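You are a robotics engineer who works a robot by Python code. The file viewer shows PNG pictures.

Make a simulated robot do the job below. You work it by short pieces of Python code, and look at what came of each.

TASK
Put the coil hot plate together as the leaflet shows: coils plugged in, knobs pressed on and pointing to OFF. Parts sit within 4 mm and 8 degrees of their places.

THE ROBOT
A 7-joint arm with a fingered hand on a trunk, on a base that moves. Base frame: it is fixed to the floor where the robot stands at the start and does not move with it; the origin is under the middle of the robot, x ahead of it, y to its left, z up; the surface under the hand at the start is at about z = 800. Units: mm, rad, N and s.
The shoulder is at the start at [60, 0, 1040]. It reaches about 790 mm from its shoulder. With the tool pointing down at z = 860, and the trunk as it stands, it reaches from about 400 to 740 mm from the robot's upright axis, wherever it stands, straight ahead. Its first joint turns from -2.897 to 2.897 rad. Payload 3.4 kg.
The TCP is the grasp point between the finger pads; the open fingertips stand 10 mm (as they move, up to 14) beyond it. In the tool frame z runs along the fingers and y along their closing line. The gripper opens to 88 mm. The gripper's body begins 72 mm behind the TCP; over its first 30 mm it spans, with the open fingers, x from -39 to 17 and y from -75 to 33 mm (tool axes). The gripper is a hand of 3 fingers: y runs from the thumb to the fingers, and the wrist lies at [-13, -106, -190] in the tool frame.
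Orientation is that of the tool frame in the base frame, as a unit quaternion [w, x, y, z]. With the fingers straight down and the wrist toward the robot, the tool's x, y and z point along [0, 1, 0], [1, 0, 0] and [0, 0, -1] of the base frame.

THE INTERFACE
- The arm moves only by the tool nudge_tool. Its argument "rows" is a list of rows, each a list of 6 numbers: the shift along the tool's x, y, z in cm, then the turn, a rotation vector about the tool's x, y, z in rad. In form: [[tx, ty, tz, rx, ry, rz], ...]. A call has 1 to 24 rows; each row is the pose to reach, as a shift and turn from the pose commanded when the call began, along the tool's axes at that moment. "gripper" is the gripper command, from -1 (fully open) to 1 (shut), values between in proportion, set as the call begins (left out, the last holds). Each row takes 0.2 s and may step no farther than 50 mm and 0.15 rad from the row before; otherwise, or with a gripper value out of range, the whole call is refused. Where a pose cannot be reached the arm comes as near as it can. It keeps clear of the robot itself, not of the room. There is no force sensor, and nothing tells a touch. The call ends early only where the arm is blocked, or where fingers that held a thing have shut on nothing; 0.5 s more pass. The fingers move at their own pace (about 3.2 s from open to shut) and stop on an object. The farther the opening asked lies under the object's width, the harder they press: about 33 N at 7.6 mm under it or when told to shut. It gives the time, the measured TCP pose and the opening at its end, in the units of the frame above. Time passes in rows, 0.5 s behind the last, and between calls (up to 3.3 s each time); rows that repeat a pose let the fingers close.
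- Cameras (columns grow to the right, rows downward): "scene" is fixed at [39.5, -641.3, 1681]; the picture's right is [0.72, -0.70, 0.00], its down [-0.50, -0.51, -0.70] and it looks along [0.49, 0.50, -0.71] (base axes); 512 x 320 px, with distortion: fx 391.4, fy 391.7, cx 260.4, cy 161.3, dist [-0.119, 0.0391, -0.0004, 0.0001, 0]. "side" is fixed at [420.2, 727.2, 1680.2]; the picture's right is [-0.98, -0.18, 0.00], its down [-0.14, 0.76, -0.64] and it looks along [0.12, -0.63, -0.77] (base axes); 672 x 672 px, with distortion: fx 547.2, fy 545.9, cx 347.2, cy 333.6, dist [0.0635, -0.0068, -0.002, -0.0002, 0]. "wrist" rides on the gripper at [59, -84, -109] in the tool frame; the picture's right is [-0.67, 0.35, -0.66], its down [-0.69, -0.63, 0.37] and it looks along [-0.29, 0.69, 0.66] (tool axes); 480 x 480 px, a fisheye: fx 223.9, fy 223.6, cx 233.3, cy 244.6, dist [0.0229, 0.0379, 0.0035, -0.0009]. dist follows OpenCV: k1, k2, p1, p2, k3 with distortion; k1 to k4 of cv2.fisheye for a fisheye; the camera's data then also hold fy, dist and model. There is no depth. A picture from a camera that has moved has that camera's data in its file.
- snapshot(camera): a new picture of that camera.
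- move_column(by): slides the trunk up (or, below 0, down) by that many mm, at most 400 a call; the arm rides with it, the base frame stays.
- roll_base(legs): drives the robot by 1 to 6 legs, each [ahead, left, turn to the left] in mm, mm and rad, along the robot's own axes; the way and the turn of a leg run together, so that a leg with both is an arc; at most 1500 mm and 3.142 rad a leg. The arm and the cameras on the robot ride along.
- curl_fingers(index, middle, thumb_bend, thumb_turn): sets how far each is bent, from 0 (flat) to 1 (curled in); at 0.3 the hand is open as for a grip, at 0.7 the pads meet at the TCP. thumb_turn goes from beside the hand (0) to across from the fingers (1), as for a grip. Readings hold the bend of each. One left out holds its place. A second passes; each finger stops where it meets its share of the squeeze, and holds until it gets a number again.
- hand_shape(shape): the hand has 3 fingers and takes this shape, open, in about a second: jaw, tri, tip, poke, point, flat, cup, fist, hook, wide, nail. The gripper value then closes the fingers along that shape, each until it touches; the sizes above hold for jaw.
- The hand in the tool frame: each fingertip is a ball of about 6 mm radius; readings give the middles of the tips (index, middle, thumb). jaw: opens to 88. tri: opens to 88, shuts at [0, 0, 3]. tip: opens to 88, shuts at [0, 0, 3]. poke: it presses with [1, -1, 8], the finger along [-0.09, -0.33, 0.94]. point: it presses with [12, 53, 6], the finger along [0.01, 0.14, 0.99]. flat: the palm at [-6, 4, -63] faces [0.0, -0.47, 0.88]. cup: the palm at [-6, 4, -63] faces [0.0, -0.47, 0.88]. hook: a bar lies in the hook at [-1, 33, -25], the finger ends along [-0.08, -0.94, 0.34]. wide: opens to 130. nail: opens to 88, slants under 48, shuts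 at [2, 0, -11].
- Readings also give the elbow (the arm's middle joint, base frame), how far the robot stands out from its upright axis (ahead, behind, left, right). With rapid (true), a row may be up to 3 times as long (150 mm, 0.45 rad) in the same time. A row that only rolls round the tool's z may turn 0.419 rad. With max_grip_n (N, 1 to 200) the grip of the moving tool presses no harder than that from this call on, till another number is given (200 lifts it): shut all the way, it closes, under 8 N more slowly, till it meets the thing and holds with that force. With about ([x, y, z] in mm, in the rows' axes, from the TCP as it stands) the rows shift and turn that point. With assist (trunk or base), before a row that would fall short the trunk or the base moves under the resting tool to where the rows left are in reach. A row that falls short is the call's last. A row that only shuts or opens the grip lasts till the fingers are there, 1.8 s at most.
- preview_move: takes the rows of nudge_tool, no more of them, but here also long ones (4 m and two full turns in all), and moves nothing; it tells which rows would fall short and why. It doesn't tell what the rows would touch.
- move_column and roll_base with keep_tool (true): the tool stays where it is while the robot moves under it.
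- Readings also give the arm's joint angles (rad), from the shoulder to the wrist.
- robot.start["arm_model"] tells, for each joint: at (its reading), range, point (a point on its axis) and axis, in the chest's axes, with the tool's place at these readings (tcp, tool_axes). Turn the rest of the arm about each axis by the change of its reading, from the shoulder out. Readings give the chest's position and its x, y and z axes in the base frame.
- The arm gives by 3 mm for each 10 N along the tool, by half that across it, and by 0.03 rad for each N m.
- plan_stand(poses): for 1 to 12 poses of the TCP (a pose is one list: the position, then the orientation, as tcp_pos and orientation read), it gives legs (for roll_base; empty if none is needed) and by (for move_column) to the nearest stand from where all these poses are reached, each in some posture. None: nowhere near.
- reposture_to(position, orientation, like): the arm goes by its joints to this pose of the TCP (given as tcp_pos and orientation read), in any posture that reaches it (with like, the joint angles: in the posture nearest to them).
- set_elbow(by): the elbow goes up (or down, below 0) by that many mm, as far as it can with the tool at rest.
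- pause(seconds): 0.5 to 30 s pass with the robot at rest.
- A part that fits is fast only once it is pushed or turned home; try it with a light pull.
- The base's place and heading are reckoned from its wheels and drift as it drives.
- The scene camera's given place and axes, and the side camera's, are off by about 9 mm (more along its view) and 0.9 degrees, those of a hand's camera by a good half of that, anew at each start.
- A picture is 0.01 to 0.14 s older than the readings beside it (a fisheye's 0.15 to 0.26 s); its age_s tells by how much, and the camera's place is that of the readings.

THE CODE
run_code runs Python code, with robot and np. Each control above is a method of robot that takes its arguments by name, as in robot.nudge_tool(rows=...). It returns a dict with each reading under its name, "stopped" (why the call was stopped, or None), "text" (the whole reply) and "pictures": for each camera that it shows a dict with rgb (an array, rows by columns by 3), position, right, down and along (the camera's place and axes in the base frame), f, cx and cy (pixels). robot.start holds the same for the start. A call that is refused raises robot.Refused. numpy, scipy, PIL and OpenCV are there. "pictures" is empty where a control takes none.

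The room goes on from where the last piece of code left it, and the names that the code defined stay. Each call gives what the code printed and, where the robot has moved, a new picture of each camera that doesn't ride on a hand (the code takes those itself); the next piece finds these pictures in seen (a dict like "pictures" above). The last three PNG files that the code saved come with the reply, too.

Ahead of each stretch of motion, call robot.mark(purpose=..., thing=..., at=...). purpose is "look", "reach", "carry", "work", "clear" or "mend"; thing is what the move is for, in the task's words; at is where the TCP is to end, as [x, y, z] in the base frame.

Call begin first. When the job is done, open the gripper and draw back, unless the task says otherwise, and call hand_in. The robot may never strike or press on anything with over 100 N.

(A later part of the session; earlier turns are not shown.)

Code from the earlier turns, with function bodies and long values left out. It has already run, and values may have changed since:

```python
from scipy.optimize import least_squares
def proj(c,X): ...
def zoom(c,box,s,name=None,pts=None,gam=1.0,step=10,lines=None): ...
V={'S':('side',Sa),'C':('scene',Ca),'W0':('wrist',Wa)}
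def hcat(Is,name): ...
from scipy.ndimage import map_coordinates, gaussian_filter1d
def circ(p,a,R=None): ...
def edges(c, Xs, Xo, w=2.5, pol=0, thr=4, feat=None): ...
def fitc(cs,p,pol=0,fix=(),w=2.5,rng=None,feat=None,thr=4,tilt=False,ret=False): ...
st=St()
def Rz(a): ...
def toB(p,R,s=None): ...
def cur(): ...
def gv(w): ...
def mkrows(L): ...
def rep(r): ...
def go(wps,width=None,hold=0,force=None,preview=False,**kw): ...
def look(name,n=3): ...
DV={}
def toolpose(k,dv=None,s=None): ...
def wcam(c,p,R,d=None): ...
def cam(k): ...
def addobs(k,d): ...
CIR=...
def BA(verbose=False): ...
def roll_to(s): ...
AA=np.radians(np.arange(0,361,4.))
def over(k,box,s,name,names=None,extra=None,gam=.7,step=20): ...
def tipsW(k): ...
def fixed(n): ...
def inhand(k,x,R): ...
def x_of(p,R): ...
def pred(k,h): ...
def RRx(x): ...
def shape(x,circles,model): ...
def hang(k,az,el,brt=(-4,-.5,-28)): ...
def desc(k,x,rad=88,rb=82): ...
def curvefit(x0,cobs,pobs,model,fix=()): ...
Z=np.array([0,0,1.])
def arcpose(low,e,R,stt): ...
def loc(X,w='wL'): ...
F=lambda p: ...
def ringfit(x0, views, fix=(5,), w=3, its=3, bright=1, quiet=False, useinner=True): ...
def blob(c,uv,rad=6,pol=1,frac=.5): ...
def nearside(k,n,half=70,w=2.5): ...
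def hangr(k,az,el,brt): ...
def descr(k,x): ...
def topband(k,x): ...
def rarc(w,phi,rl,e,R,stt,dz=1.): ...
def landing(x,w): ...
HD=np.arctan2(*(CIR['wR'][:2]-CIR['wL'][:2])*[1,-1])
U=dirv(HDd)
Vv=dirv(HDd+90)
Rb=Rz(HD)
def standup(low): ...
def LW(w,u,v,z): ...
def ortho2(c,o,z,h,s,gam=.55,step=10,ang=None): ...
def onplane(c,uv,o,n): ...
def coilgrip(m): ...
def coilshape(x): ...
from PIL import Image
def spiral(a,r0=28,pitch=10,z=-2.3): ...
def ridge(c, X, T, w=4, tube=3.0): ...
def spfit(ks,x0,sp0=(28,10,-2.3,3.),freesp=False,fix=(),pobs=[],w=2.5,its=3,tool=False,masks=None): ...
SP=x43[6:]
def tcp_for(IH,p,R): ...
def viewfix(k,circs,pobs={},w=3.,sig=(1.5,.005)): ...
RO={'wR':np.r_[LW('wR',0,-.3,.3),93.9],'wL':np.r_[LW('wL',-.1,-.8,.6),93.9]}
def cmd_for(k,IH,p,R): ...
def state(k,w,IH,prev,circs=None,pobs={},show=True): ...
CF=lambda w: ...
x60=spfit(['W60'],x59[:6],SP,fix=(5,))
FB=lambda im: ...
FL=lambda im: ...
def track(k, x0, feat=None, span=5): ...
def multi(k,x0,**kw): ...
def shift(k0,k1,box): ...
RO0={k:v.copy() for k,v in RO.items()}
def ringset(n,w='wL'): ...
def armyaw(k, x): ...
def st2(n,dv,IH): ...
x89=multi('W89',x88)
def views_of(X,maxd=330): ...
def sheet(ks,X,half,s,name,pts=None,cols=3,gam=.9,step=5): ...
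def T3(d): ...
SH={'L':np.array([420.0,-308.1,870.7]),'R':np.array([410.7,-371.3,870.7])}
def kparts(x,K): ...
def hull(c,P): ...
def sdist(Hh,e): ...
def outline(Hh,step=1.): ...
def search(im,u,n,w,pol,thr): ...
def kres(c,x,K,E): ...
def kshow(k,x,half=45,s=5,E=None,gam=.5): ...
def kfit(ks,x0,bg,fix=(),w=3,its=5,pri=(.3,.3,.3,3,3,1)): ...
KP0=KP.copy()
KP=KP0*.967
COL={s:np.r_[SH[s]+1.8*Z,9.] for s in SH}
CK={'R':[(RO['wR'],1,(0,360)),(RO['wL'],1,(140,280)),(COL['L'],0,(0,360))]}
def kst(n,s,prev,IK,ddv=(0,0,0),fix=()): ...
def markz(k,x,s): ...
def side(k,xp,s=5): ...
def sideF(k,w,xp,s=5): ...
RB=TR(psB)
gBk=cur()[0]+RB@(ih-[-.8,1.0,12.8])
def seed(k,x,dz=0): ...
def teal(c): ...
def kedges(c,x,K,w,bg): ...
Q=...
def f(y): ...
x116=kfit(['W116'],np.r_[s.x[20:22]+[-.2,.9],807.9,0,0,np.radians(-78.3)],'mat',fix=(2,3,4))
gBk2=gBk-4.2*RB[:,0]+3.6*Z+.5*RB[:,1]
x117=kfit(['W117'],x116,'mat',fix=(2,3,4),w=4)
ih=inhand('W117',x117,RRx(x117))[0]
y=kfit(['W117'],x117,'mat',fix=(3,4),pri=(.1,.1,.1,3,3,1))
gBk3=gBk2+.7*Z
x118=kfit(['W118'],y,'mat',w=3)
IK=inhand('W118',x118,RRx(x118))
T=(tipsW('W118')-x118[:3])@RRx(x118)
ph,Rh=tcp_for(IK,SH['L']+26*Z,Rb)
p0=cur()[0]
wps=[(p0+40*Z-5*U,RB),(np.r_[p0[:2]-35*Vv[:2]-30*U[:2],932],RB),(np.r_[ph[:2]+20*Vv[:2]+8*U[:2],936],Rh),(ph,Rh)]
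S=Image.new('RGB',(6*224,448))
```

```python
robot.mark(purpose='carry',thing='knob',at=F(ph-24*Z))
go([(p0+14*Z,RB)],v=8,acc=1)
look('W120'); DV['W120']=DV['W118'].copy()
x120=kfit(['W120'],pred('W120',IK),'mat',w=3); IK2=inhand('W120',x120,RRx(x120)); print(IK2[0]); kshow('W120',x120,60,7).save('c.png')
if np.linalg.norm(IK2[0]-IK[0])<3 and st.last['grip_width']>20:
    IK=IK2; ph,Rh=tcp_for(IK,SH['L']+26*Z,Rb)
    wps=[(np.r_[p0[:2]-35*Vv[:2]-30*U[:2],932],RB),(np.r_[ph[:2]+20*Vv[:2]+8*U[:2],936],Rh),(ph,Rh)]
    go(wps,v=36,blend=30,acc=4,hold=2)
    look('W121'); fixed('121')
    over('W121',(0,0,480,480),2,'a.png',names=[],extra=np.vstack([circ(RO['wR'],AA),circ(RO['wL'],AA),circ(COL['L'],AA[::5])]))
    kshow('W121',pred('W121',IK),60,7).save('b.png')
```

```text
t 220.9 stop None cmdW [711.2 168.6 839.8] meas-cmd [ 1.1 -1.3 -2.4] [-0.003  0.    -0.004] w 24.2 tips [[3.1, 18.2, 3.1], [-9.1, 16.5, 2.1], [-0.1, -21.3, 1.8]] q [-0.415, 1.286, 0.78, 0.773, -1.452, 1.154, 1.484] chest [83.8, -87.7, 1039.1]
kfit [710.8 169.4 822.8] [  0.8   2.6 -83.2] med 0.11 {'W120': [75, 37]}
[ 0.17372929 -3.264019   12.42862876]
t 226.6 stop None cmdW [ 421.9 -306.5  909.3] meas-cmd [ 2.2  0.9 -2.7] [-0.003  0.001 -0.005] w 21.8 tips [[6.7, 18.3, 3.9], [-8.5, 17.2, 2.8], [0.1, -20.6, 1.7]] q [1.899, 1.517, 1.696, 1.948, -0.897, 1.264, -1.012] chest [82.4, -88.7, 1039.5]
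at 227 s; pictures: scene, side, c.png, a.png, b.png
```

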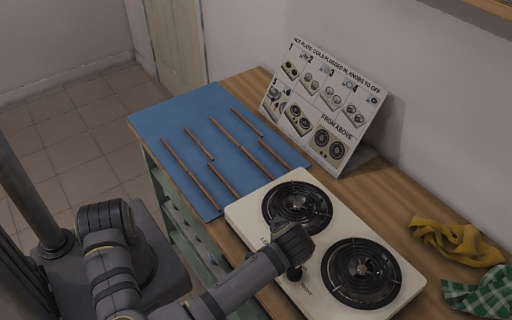

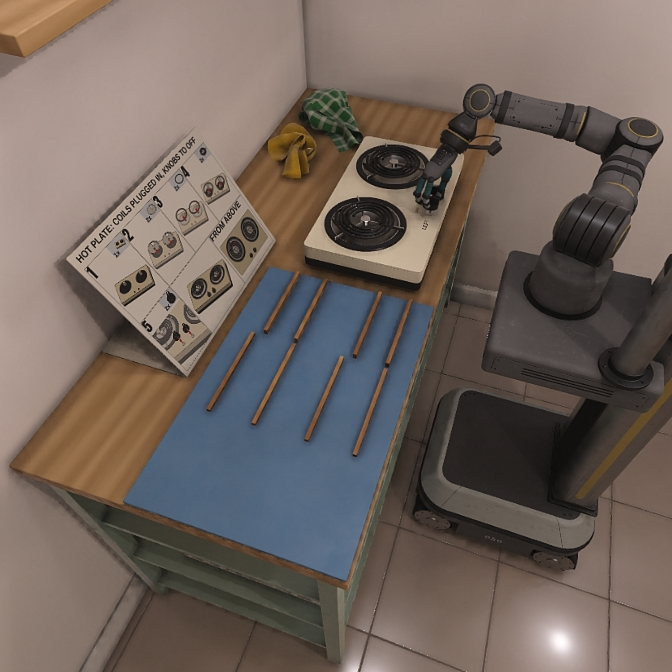

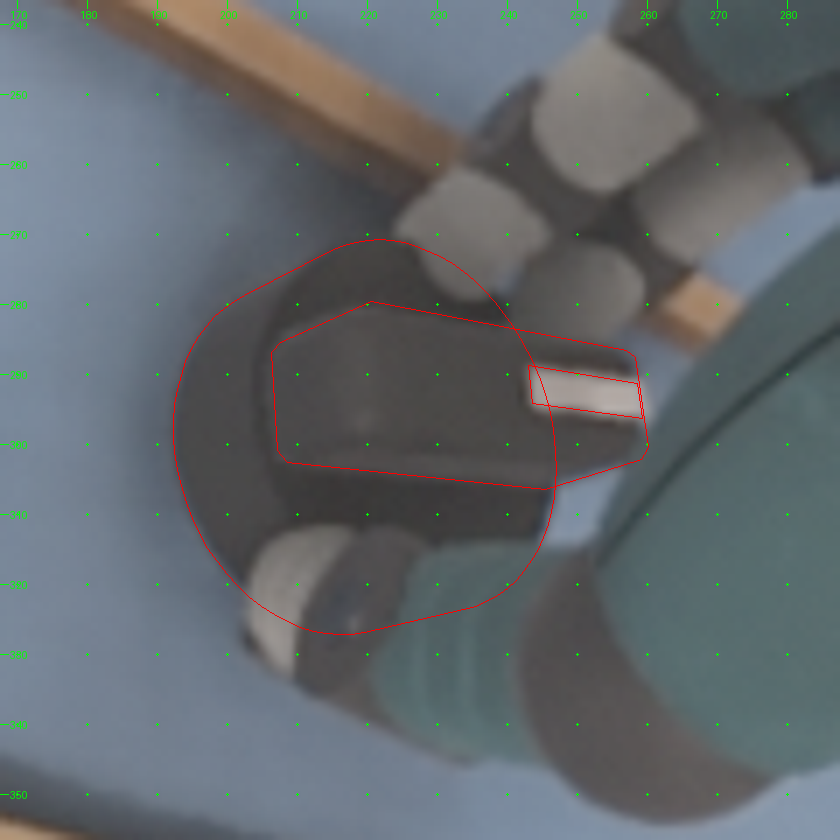

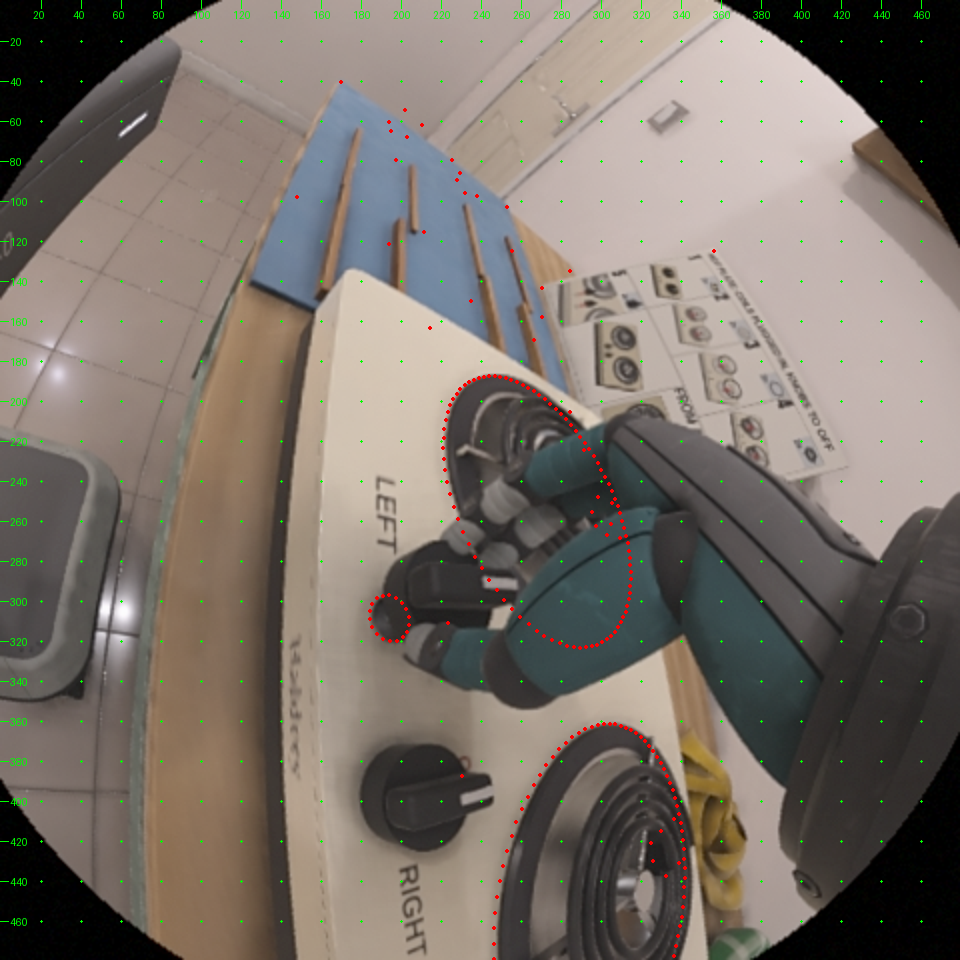

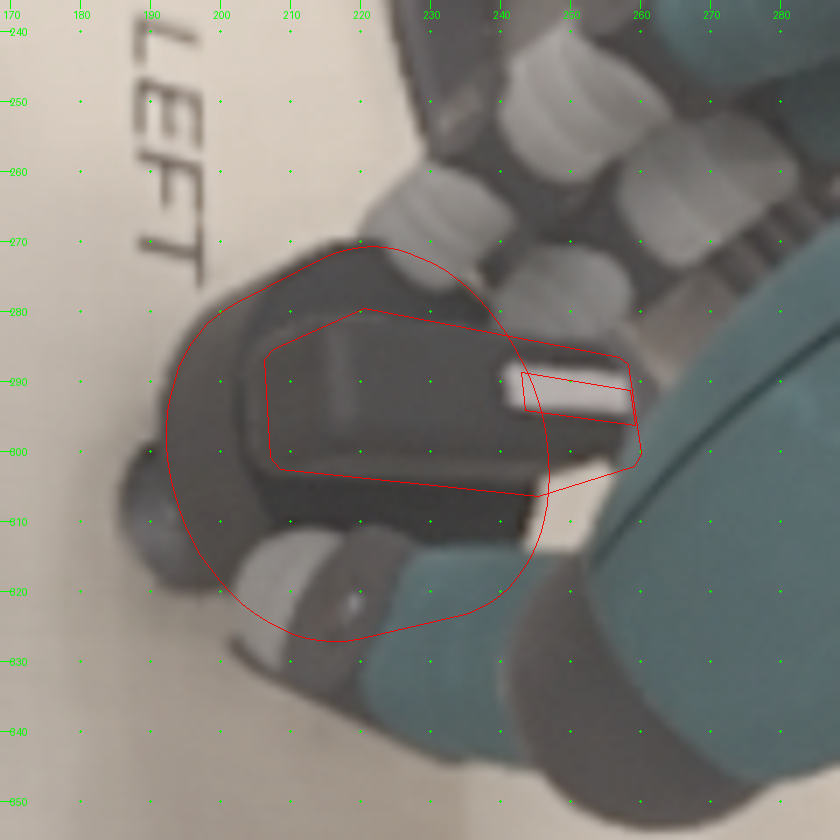

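```python
print(st.last['elbow'])
look('W122'); fixed('122')
CK['L']=[(RO['wR'],1,(75,200)),(RO['wL'],1,(95,200))]
DV['W122']=np.array([0,0,-1,0,0,0.])
viewfix('W122',CK['L']+[(COL['L'],1,(140,260))],sig=(2,.006),w=3.5)
xr=kfit(['W122'],np.r_[SH['R']+2.5*Z,0,0,HD],'plate',w=4,pri=(.1,.1,.1,3,3,1)); print(((xr[:3]-SH['R'])@Rb).round(1)); markz('W122',xr,'R')
x122=kfit(['W122'],seed('W122',pred('W122',IK)),'plate',w=3); print(((x122[:3]-SH['L'])@Rb).round(1),inhand('W122',x122,RRx(x122))[0].round(1)); markz('W122',x122,'L')
hcat([kshow('W122',xr,42,7,E=kedges(cam('W122'),xr,KP,1.5,'plate'),gam=.45),kshow('W122',x122,42,7,E=kedges(cam('W122'),x122,KP,1.5,'plate'),gam=.45)],'a.png')
over('W122',(150,170,360,480),3.2,'b.png',names=[],extra=np.vstack([circ(RO['wR'],AA),circ(RO['wL'],AA),circ(COL['L'],AA[::5])]))
hcat([kshow('C122',x122,20,12),kshow('S122',x122,20,12)],'c.png')
```

```text
[54.9, -342.3, 1056.9]
dv [ 0.1  0.7 -1.4] [-0.0027  0.0056 -0.003 ] pts [] med 0.18 [31, 33, 40]
kfit [ 409.1 -370.9  875.7] [ 0.6  1.4 -6.2] med 0.1 {'W122': [191, 40]}
[-1.7  0.2  5. ]
W122 bottom z 5.01 side 0.11 yaw -5.3
kfit [ 419.1 -307.   895.8] [ 0.6 -1.6 -5.8] med 0.11 {'W122': [69, 43]}
[-1.2  1.2 25.1] [ 1.5 -3.4 11.9]
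W122 bottom z 23.91 side 1.52 yaw -5.8
at 227 s; pictures: a.png, b.png, c.png
```

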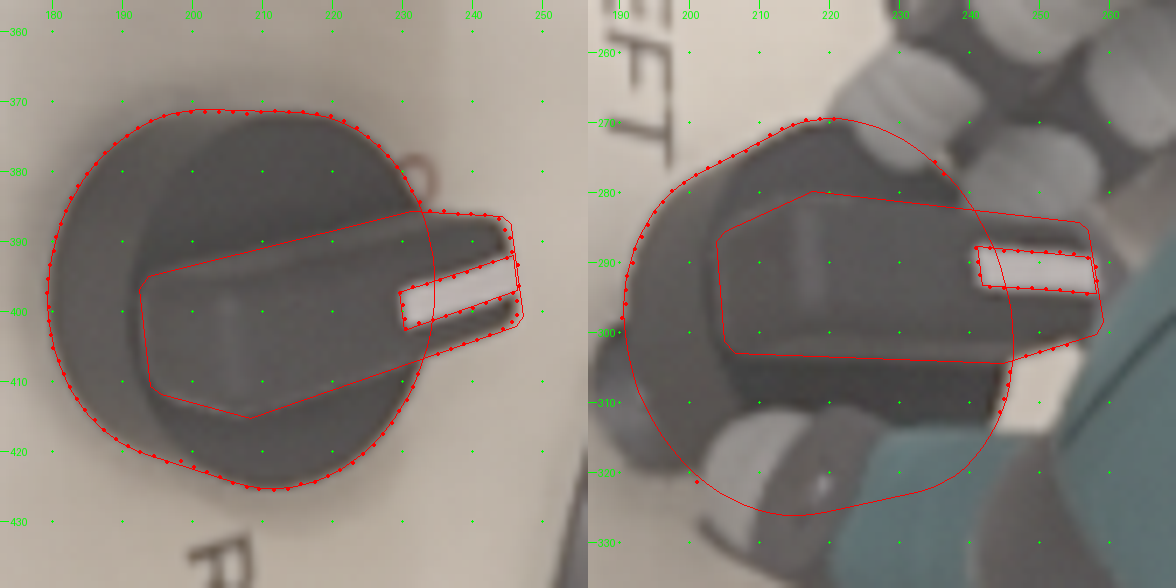

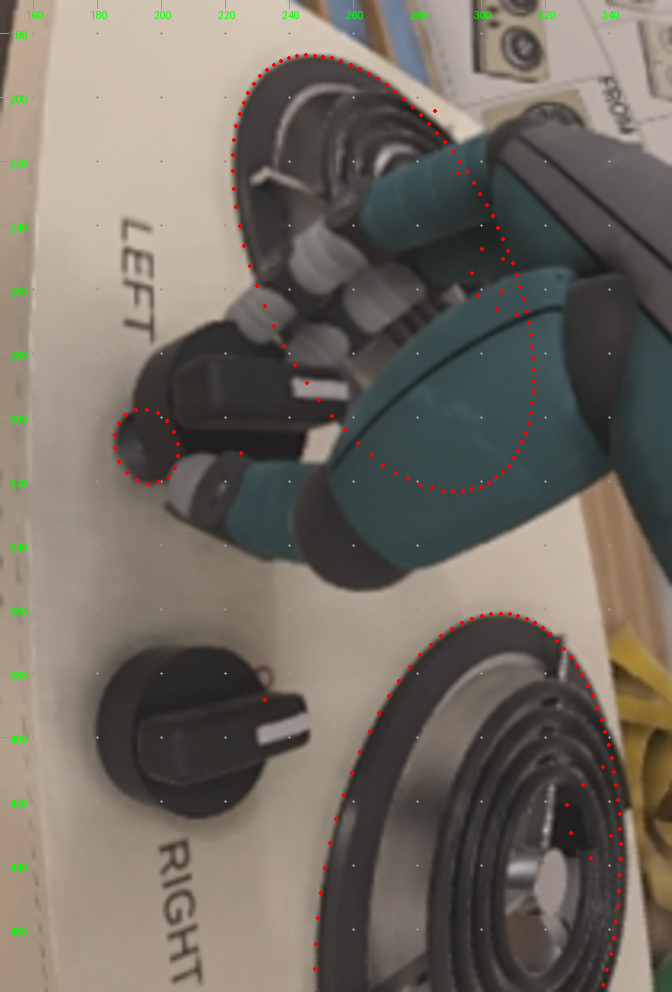

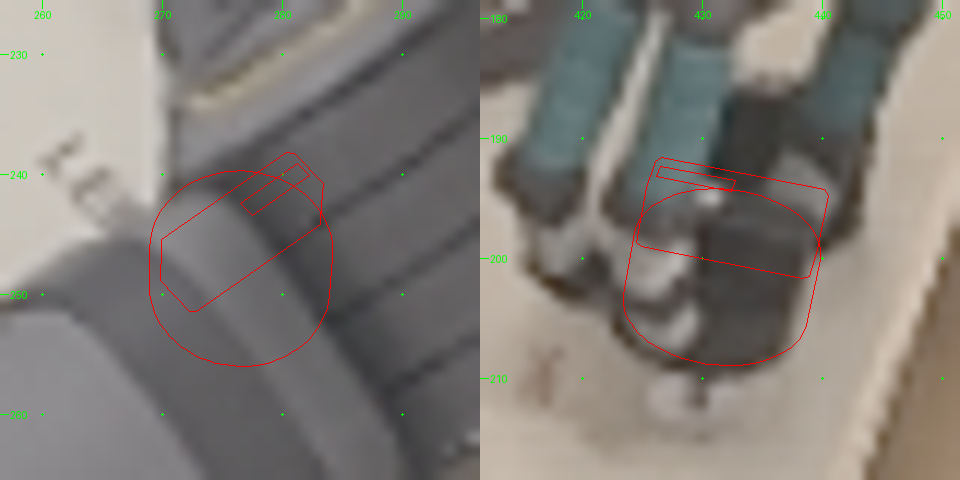

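```python
KP=KP0*.984
def resc(k,x,f=1.017):
    c=cam(k); y=x.copy(); y[:3]=c['position']+(y[:3]-c['position'])*f; return y
xr=kfit(['W122'],resc('W122',xr),'plate',w=2,pri=(.1,.1,.1,3,3,1)); print(((xr[:3]-SH['R'])@Rb).round(1))
x122=kfit(['W122'],resc('W122',x122),'plate',w=2); print(((x122[:3]-SH['L'])@Rb).round(1))
IK=inhand('W122',x122,RRx(x122)); print(IK[0])
Rt_=RRx(np.r_[0,0,0,np.radians([.3,.3,-7.3])])
w=cmd_for('W122',IK,SH['L']+17.5*Z+.1*Vv,Rt_); pk,Rk=w
robot.mark(purpose='carry',thing='knob',at=F(pk-15.5*Z))
go([w],v=3,w=.03,acc=1,hold=2)
def kst(n,s,prev,IK,ddv=(0,0,0)):
    k='W'+n; look(k); fixed(n); DV[k]=DV[prev]+np.r_[ddv,0,0,0]; viewfix(k,CK[s],sig=(4,.006),w=4)
    # refine the view on the seated right knob and the rings
    a=np.radians(np.arange(0,360,3.)); cc=lambda d:wcam(V[k][1],*toolpose(k,d))
    for it in range(3):
        c=cam(k); E=kedges(c,xr,KP,3 if it==0 else 1.5,'plate'); EE=[]
        for C,pol,rg in CK[s]:
            e,nn,ok=edges(c,circ(C,a),circ(C+[0,0,0,1],a),2,pol,8); ok&=((np.degrees(a)-rg[0])%360<=rg[1]-rg[0]); EE.append((C,a[ok],e[ok],nn[ok]))
        f=lambda d:np.concatenate([(d-DV['W122'])/np.repeat([8,.01],3),kres(cc(d),xr,KP,E)]+[((proj(cc(d),circ(C,aa))-e)*nn).sum(1) for C,aa,e,nn in EE])
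        DV[k]=least_squares(f,DV[k],loss='soft_l1',f_scale=.4,x_scale=np.repeat([1,.005],3)).x
    print('dv',DV[k].round(3))
    x=kfit([k],seed(k,pred(k,IK)),'plate'); T=(tipsW(k)-x[:3])@RRx(x)
    print('KNOB',((x[:3]-SH[s])@Rb).round(1),'inhand',inhand(k,x,RRx(x))[0].round(1),'tips z',T[:,2].round(1),'r',np.hypot(T[:,0],T[:,1]).round(1)); markz(k,x,s)
    hcat([kshow(k,x,42,7,gam=.45),kshow('S'+n,x,20,12)],'a.png'); return x
x123=kst('123','L','W122',IK)
```

```text
kfit [ 410.6 -371.6  873.2] [ 0.6  1.4 -6.2] med 0.1 {'W122': [190, 40]}
[-0.1 -0.3  2.5]
kfit [ 420.9 -306.6  893.7] [ 0.6 -1.7 -6. ] med 0.12 {'W122': [69, 44]}
[ 0.5  1.9 23. ]
[ 0.44633701 -2.0090644  14.06071978]
t 227.5 stop None cmdW [ 421.6 -308.2  903.7] meas-cmd [ 0.7 -1.8 -1.9] [-0.001 -0.001  0.001] w 21.8 tips [[6.7, 18.3, 3.9], [-8.5, 17.2, 2.8], [0.1, -20.6, 1.7]] q [1.89, 1.499, 1.679, 1.941, -0.906, 1.26, -0.99] chest [82.4, -88.7, 1039.5]
dv [-0.2  0.6  0.2] [-0.0034  0.0008  0.0006] pts [] med 0.1 [32, 33]
dv [ 0.196  0.405 -0.49  -0.002 -0.003  0.003]
kfit [ 420.2 -308.7  889.4] [ 0.4 -0.4 -6.2] med 0.11 {'W123': [85, 44]}
KNOB [ 0.2 -0.2 18.7] inhand [ 0.5 -2.1 13.8] tips z [10.3 11.2 11.7] r [21.1 21.1 18.7]
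W123 bottom z 18.47 side -0.33 yaw -5.9
at 228 s; pictures: scene, side, a.png
```

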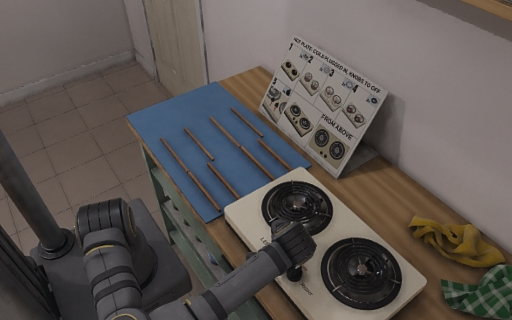

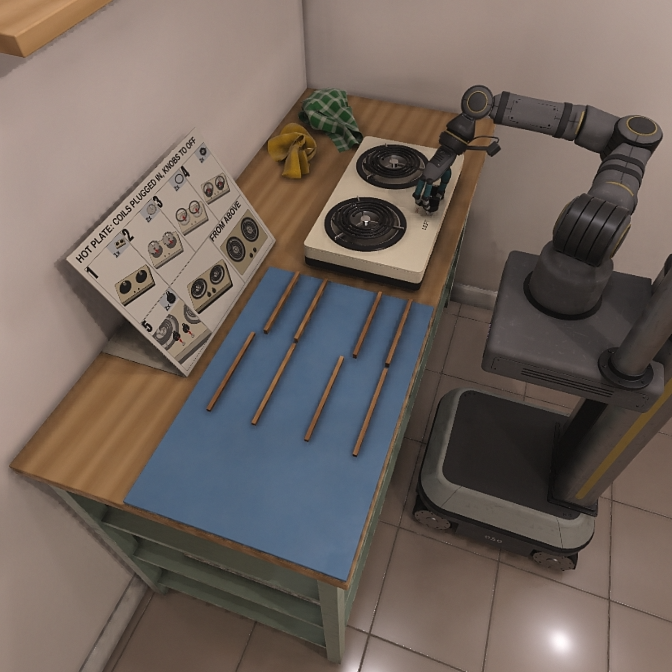

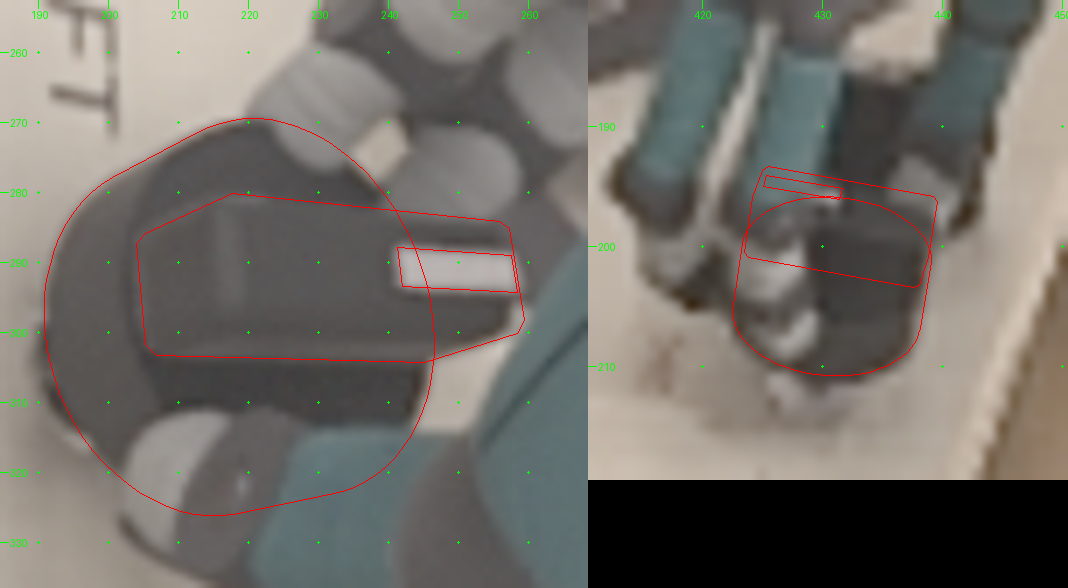

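```python
IK=inhand('W123',x123,RRx(x123)); Rk=Rz(np.radians(-1.4))@Rk; pk=pk+.2*Vv
robot.mark(purpose='work',thing='knob',at=F(pk-25*Z))
go([(pk-10*Z,Rk)],v=3.4,acc=1,hold=1)
x124=kst('124','L','W123',IK)
if x124[2]-870.7<11:
    IK=inhand('W124',x124,RRx(x124))
    go([(pk-25*Z,Rk)],v=3.5,acc=1,hold=3)
    x125=kst('125','L','W124',(IK[0]-[0,0,1.2],IK[1]),ddv=(0,0,6.5))
```

```text
t 228.6 stop None cmdW [ 421.6 -308.   893.7] meas-cmd [ 0.7 -1.4 -0.4] [-0.003 -0.001  0.   ] w 21.8 tips [[7.5, 17.4, 3.5], [-8.5, 17.2, 2.8], [0.1, -20.6, 1.7]] q [1.902, 1.504, 1.655, 1.96, -0.925, 1.225, -0.976] chest [82.1, -88.8, 1039.5]
dv [-0.7  0.8  1.3] [-0.0068  0.0017  0.0004] pts [] med 0.11 [32, 32]
dv [-0.386  0.398  1.052 -0.005  0.003  0.003]
kfit [ 420.  -308.2  880.2] [-0.   0.3 -8.6] med 0.11 {'W124': [109, 38]}
KNOB [-0.1  0.1  9.5] inhand [ 0.2 -1.7 14.5] tips z [11.6 12.1 12.3] r [20.1 20.6 19.2]
W124 bottom z 10.71 side -0.19 yaw -9.1
t 230.2 stop None cmdW [ 421.6 -308.   878.7] meas-cmd [0.5 0.5 7.1] [-0.006 -0.006  0.002] w 22.8 tips [[1.4, 17.5, 2.2], [-10.4, 17.0, 1.8], [0.2, -21.4, 2.1]] q [1.901, 1.51, 1.635, 1.963, -0.937, 1.21, -0.986] chest [80.9, -88.5, 1038.5]
dv [-1.1  1.1  7.5] [-0.0097  0.0006 -0.0001] pts [] med 0.11 [31, 34]
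dv [-0.735  0.801  7.189 -0.008  0.001  0.003]
kfit [ 419.6 -308.6  873.2] [ -0.8   2.2 -12.2] med 0.11 {'W125': [94, 33]}
KNOB [-0.5 -0.2  2.5] inhand [-0.2 -2.3 12.7] tips z [11.6 12.   9.5] r [19.2 21.2 19.7]
W125 bottom z 3.6 side -0.01 yaw -10.6
at 230 s; pictures: scene, side, a.png
```

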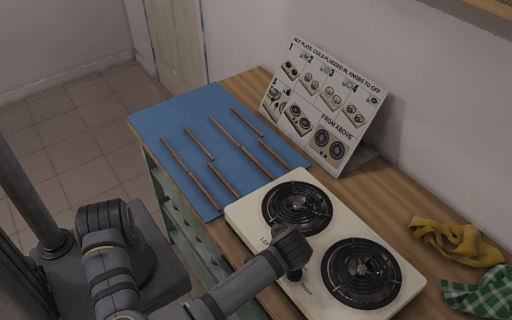

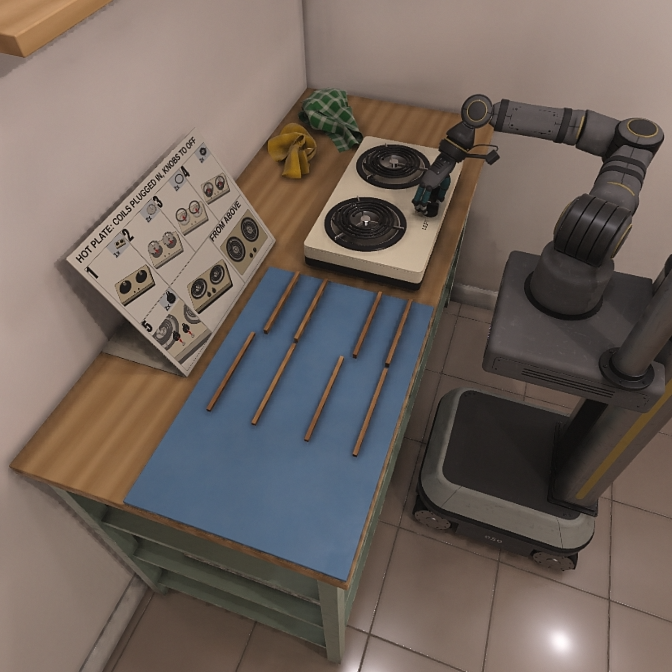

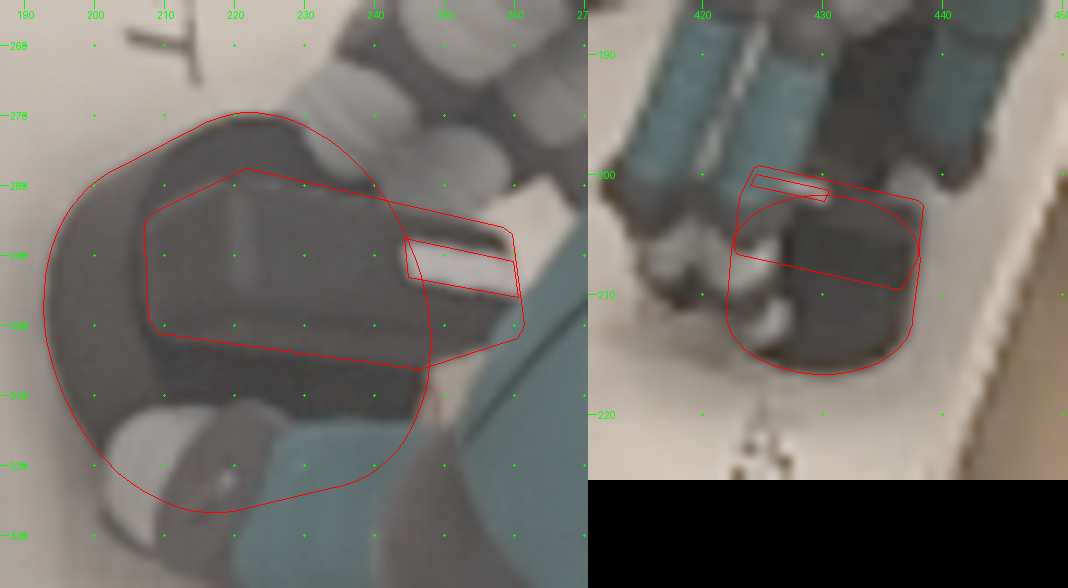

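```python
IK=inhand('W125',x125,RRx(x125))
x126=kst('126','L','W125',IK)
y=kfit(['W126'],np.r_[x126[:3],np.radians([.3,.8]),x126[5]],'plate',fix=(3,4))
hcat([ortho2(cam('W126'),SH[s],2.5+KP[5],25,9,gam=.45,step=5) for s in 'LR']+[ortho2(cam('W112'),SH['R'],2.5+KP[5],25,9,gam=.45,step=5)],'b.png')
```

```text
dv [-1.1  1.2  7.5] [-0.0098  0.0007 -0.0001] pts [] med 0.13 [31, 34]
dv [-0.723  0.798  7.188 -0.008  0.001  0.003]
kfit [ 419.6 -308.6  873.2] [ -0.9   2.3 -12.2] med 0.11 {'W126': [93, 33]}
KNOB [-0.5 -0.3  2.5] inhand [-0.2 -2.4 12.7] tips z [11.7 12.1  9.4] r [19.3 21.3 19.6]
W126 bottom z 3.61 side -0.03 yaw -10.6
kfit [ 419.8 -308.4  873.3] [  0.3   0.8 -10.7] med 0.19 {'W126': [96, 34]}
at 230 s; pictures: a.png, b.png
```

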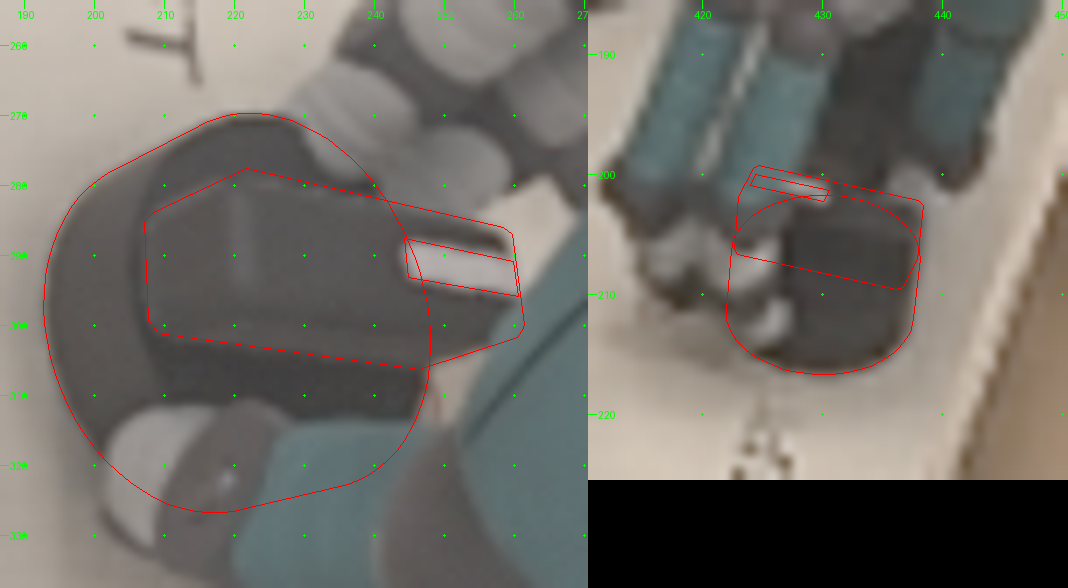

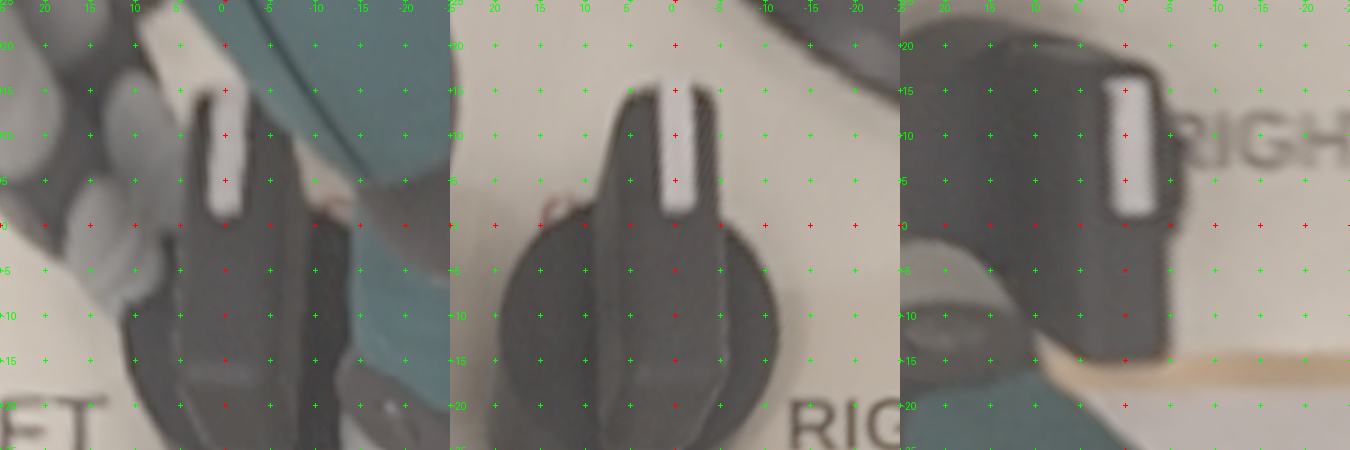

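```python
Rk=Rz(np.radians(.8))@Rk
robot.mark(purpose='work',thing='knob',at=F(pk-13*Z))
go([(pk-13*Z,Rk)],v=3.5,acc=2,hold=2)
x127=kst('127','L','W126',(IK[0]+[0,0,1.3],IK[1]),ddv=(0,0,-10))
```

```text
t 231.7 stop None cmdW [ 421.6 -308.   890.7] meas-cmd [-1.2  1.5 -3.3] [-0.006 -0.004 -0.001] w 22.1 tips [[1.4, 17.5, 2.2], [-8.6, 16.1, 3.1], [1.1, -21.0, 1.6]] q [1.899, 1.504, 1.641, 1.96, -0.925, 1.222, -0.995] chest [82.7, -90.2, 1038.7]
dv [-0.9  0.7 -2.9] [-0.01    0.0032 -0.0013] pts [] med 0.19 [31, 34]
dv [-0.711  0.603 -2.943 -0.01   0.005 -0.   ]
kfit [ 419.3 -308.7  873.5] [ -1.    2.4 -12.1] med 0.1 {'W127': [96, 36]}
KNOB [-0.7 -0.4  2.8] inhand [ 0.  -2.5 14.2] tips z [13.1 12.2 11.5] r [19.3 19.8 19.3]
W127 bottom z 3.89 side -0.31 yaw -13.5
at 232 s; pictures: scene, side, a.png
```

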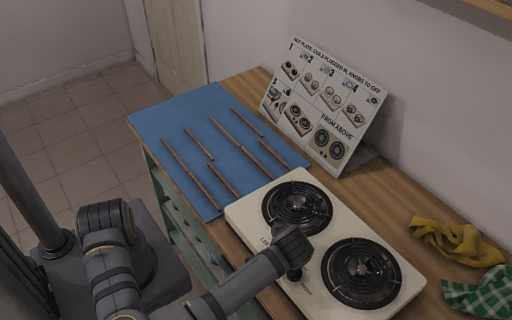

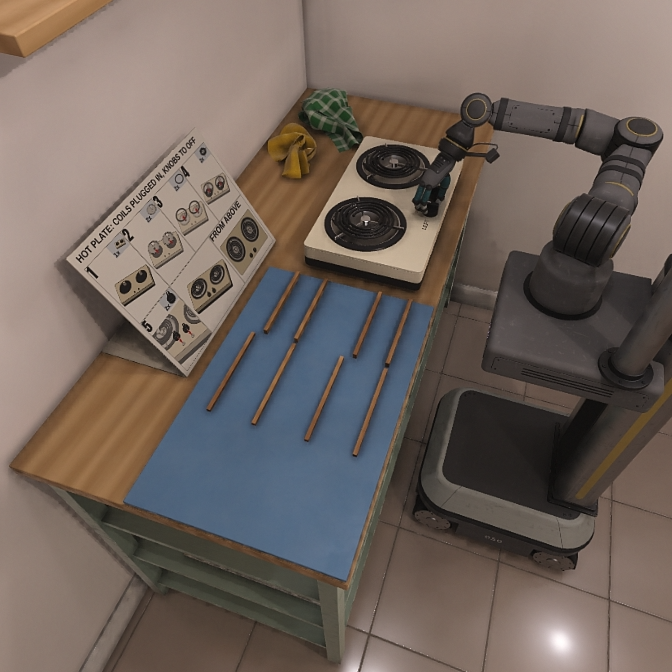

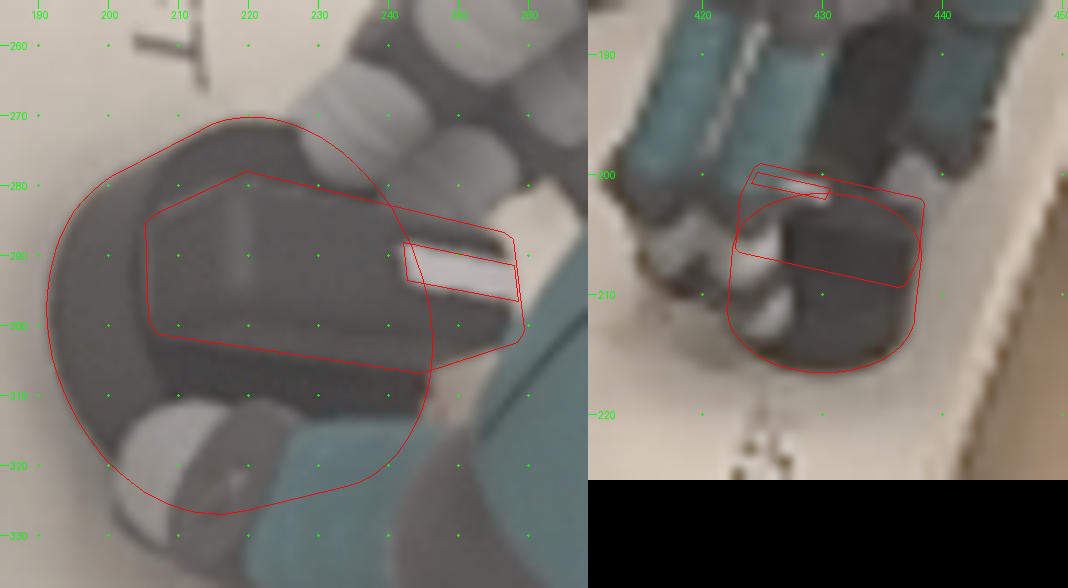

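```python
look('W128',6); DV['W128']=DV['W127'].copy()
def baryaw(k,s,z=2.5):
    c=cam(k); im=c['rgb'].astype(np.float32).mean(2); us=np.arange(3.5,11.1,.5); vs=np.arange(-5,5.01,.05); o=[]
    for u in us:
        g=map_coordinates(im,proj(c,SH[s]+(z+KP[5])*Z+u*U+np.outer(vs,Vv))[:,::-1].T,order=3); m=abs(vs)<3.4; w=np.clip((g-g[m].min())/(g[m].max()-g[m].min())-.35,0,.3)*m; o.append(w@vs/w.sum())
    p=np.polyfit(us,o,1); print(k,s,'deg off U',np.degrees(np.arctan(p[0])).round(1),'v at axis',p[1].round(2))
for k in('W126','W128'):
    for s in 'LR': baryaw(k,s)
hcat([ortho2(cam('W128'),SH[s],2.5+KP[5],22,13,gam=.4,step=5) for s in 'LR'],'b.png')
```

```text
W126 L deg off U -3.8 v at axis 0.26
W126 R deg off U 1.0 v at axis -0.46
W128 L deg off U -3.4 v at axis 0.17
W128 R deg off U 1.3 v at axis -0.49
at 232 s; pictures: b.png
```

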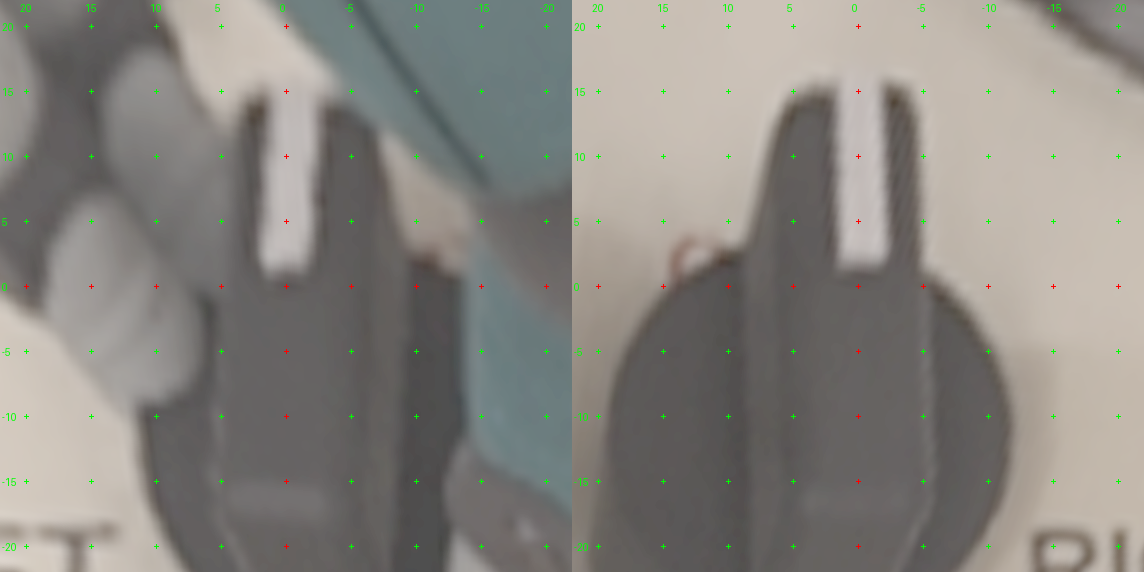

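```python
p,R=cur(); pe=p+150*Z-25*U
go([(p+40*Z,R),(pe,R)],preview=True)
robot.mark(purpose='clear',thing='knob',at=F(pe))
L=[toB(p+b*Z-a*U,R) for a,b in((0,-2),(0,-2),(0,-2),(0,-1),(0,3),(0,11),(0,24),(1,43),(5,68),(11,96),(18,122),(23,141),(25,150),(25,150))]
r=robot.nudge_tool(rows=mkrows(L),gripper=gv(44)); st.p,st.R=L[-1]; rep(r)
look('W129'); fixed('129')
over('W129',(0,0,480,480),2,'a.png',names=[])
hcat([zoom(cam('S129'),(295,125,475,295),4,None,gam=.7,step=500),zoom(cam('C129'),(218,160,436,320),4,None,gam=.7,step=500)],'b.png')
```

```text
6 every row is in reach
fingertips at the last pose, as now bent (base frame): [[409.0, -295.0, 1036.0], [416.0, -303.0, 1036.0], [383.0, -324.0, 1036.0]]
t 234.8 stop None cmdW [ 396.9 -304.4 1040.7] meas-cmd [ 0.1  2.4 -1.2] [-0.003 -0.007 -0.001] w 44.3 tips [[4.6, 28.1, 3.2], [-10.0, 28.1, 2.7], [0.2, -28.6, 1.1]] q [1.92, 1.337, 1.99, 1.838, -0.675, 1.482, -0.874] chest [82.2, -89.4, 1041.5]
at 235 s; pictures: scene, side, a.png, b.png
```

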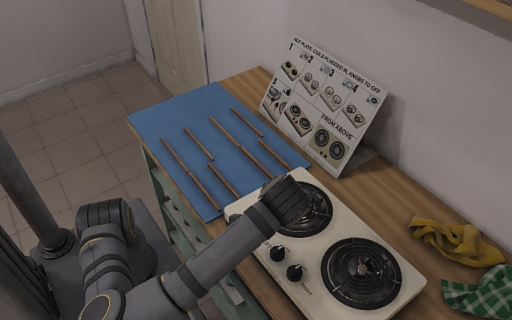

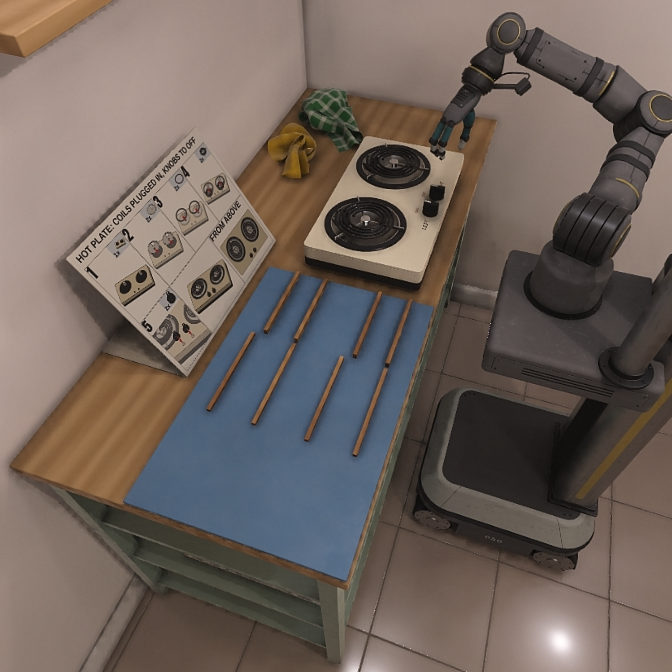

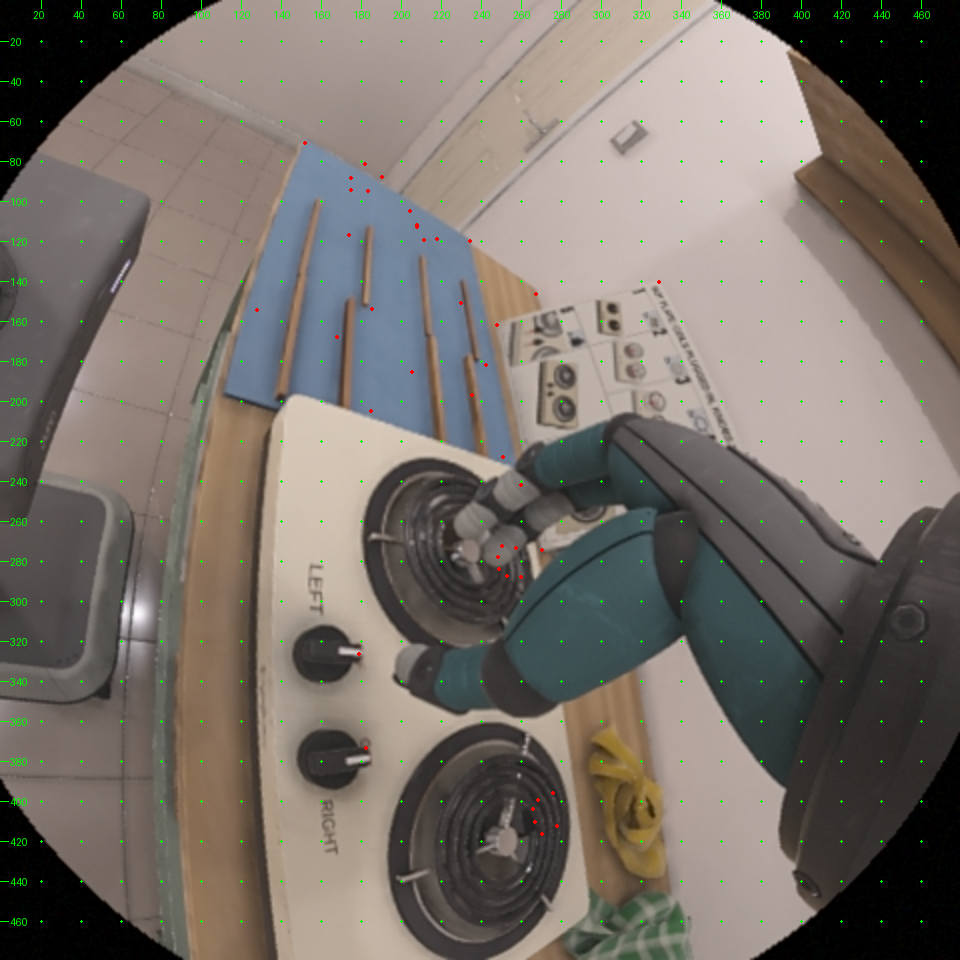

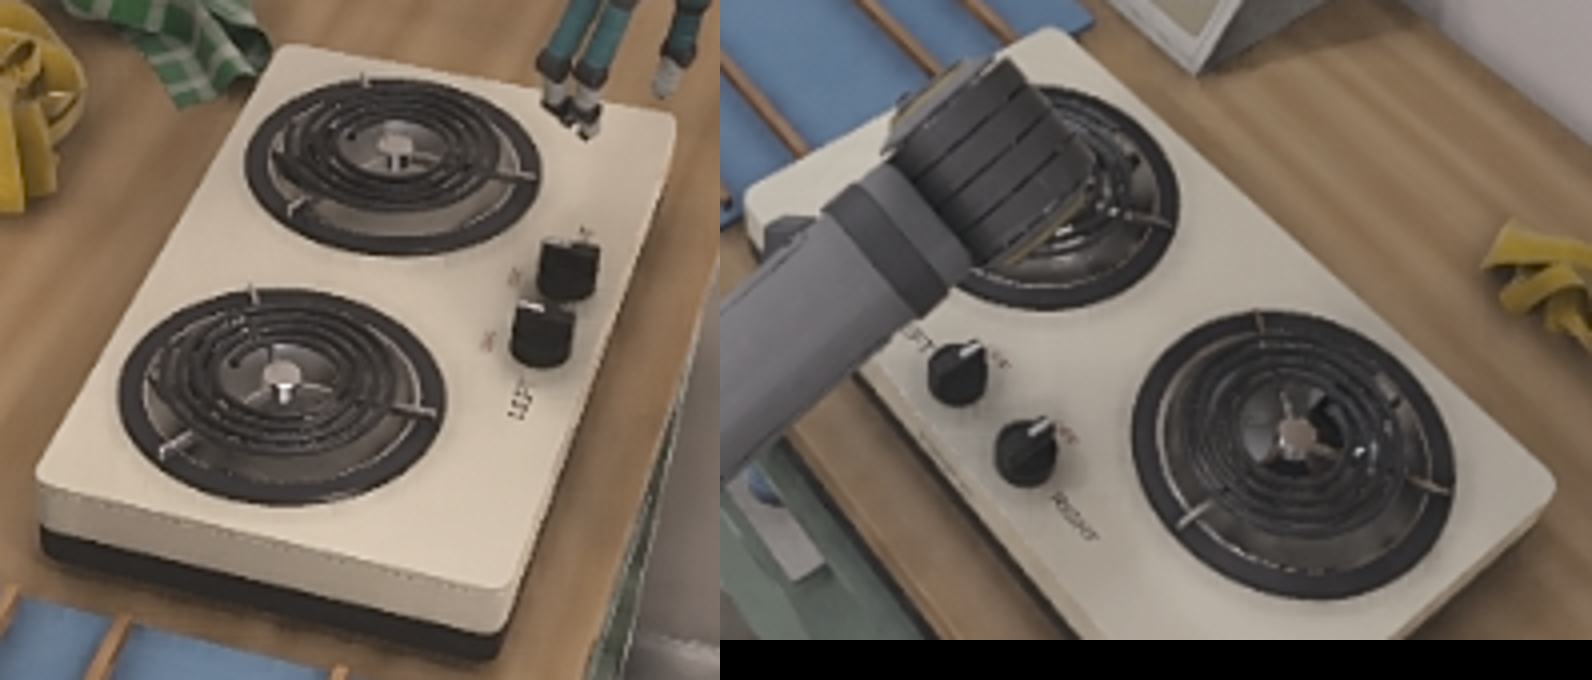

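```python
look('W130',6); fixed('130'); ringset('130','wR')
DV['W130']=np.zeros(6); viewfix('W130',[(RO['wR'],1,(0,360)),(RO['wL'],1,(80,240))],sig=(2,.006),w=3)
for s in 'LR':
    x=kfit(['W130'],np.r_[SH[s]+2.5*Z,0,0,HD],'plate',fix=(3,4),w=2); print(s,((x[:3]-SH[s])@Rb).round(1)); baryaw('W130',s); markz('W130',x,s); markz('C130',x,s)
for w,x in(('wL',x89),('wR',x60)):
    y=spfit(['S130','C130' if w=='wR' else 'C90'],x[:6],SP,w=1.5,fix=(5,)); print(w,loc(y[:3],w))
print(fitc([cam('S130')],RO0['wL'],1,fix=(2,3))[:2]-RO0['wL'][:2])
hcat([ortho2(cam('W130'),SH[s],2.5+KP[5],25,8,gam=.5,step=5) for s in 'LR']+[ortho2(cam('W130'),CIR['wR'][:3],9.5,100,2.6,gam=.5,step=20)],'a.png')
A=robot.start['pictures']['side']['rgb']; B=cam('S130')['rgb']
Image.fromarray(np.hstack([A[60:600,:520],B[60:600,:520]])).save('b.png')
```

```text
[ 527.89 -475.43  871.03   93.9 ] med 0.2 [119]
[ 528.15 -474.67  871.03   93.9 ] med 0.11 [120]
ring [ 1.  -0.3  0.3]
dv [ 1.7  1.2 -3.7] [0.0019 0.0008 0.001 ] pts [] med 0.1 [106, 49]
kfit [ 419.9 -308.6  872.7] [  0.    0.  -11.3] med 0.1 {'W130': [98, 28]}
L [-0.1 -0.2  2. ]
W130 L deg off U -3.0 v at axis -0.29
W130 bottom z 4.63 side -0.62 yaw -11.8
C130 bottom z 7.75 side -3.17 yaw -16.7
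kfit [ 410.6 -372.   873.5] [ 0.   0.  -6.6] med 0.1 {'W130': [102, 29]}
R [-0.  -0.8  2.8]
W130 R deg off U 2.1 v at axis -0.9
W130 bottom z 5.69 side -0.47 yaw -7.9
C130 bottom z 8.46 side -3.09 yaw -12.3
spfit [ 560.6 -243.3  885.1] [-0.13 -0.28 -8.41] [28.85  9.71 -0.76  2.76] med 0.4 1907 []
wL [ 0.2 -0.2 14.3]
spfit [ 527.  -475.   885.3] [ 0.41 -0.56 -8.37] [28.85  9.71 -0.76  2.76] med 0.38 1842 []
wR [ 0.4 -0.6 14.6]
[ 560.8  -244.88  871.34   93.9 ] med 0.2 [120]
[ 0.52407737 -1.08892286]
at 235 s; pictures: a.png, b.png
```

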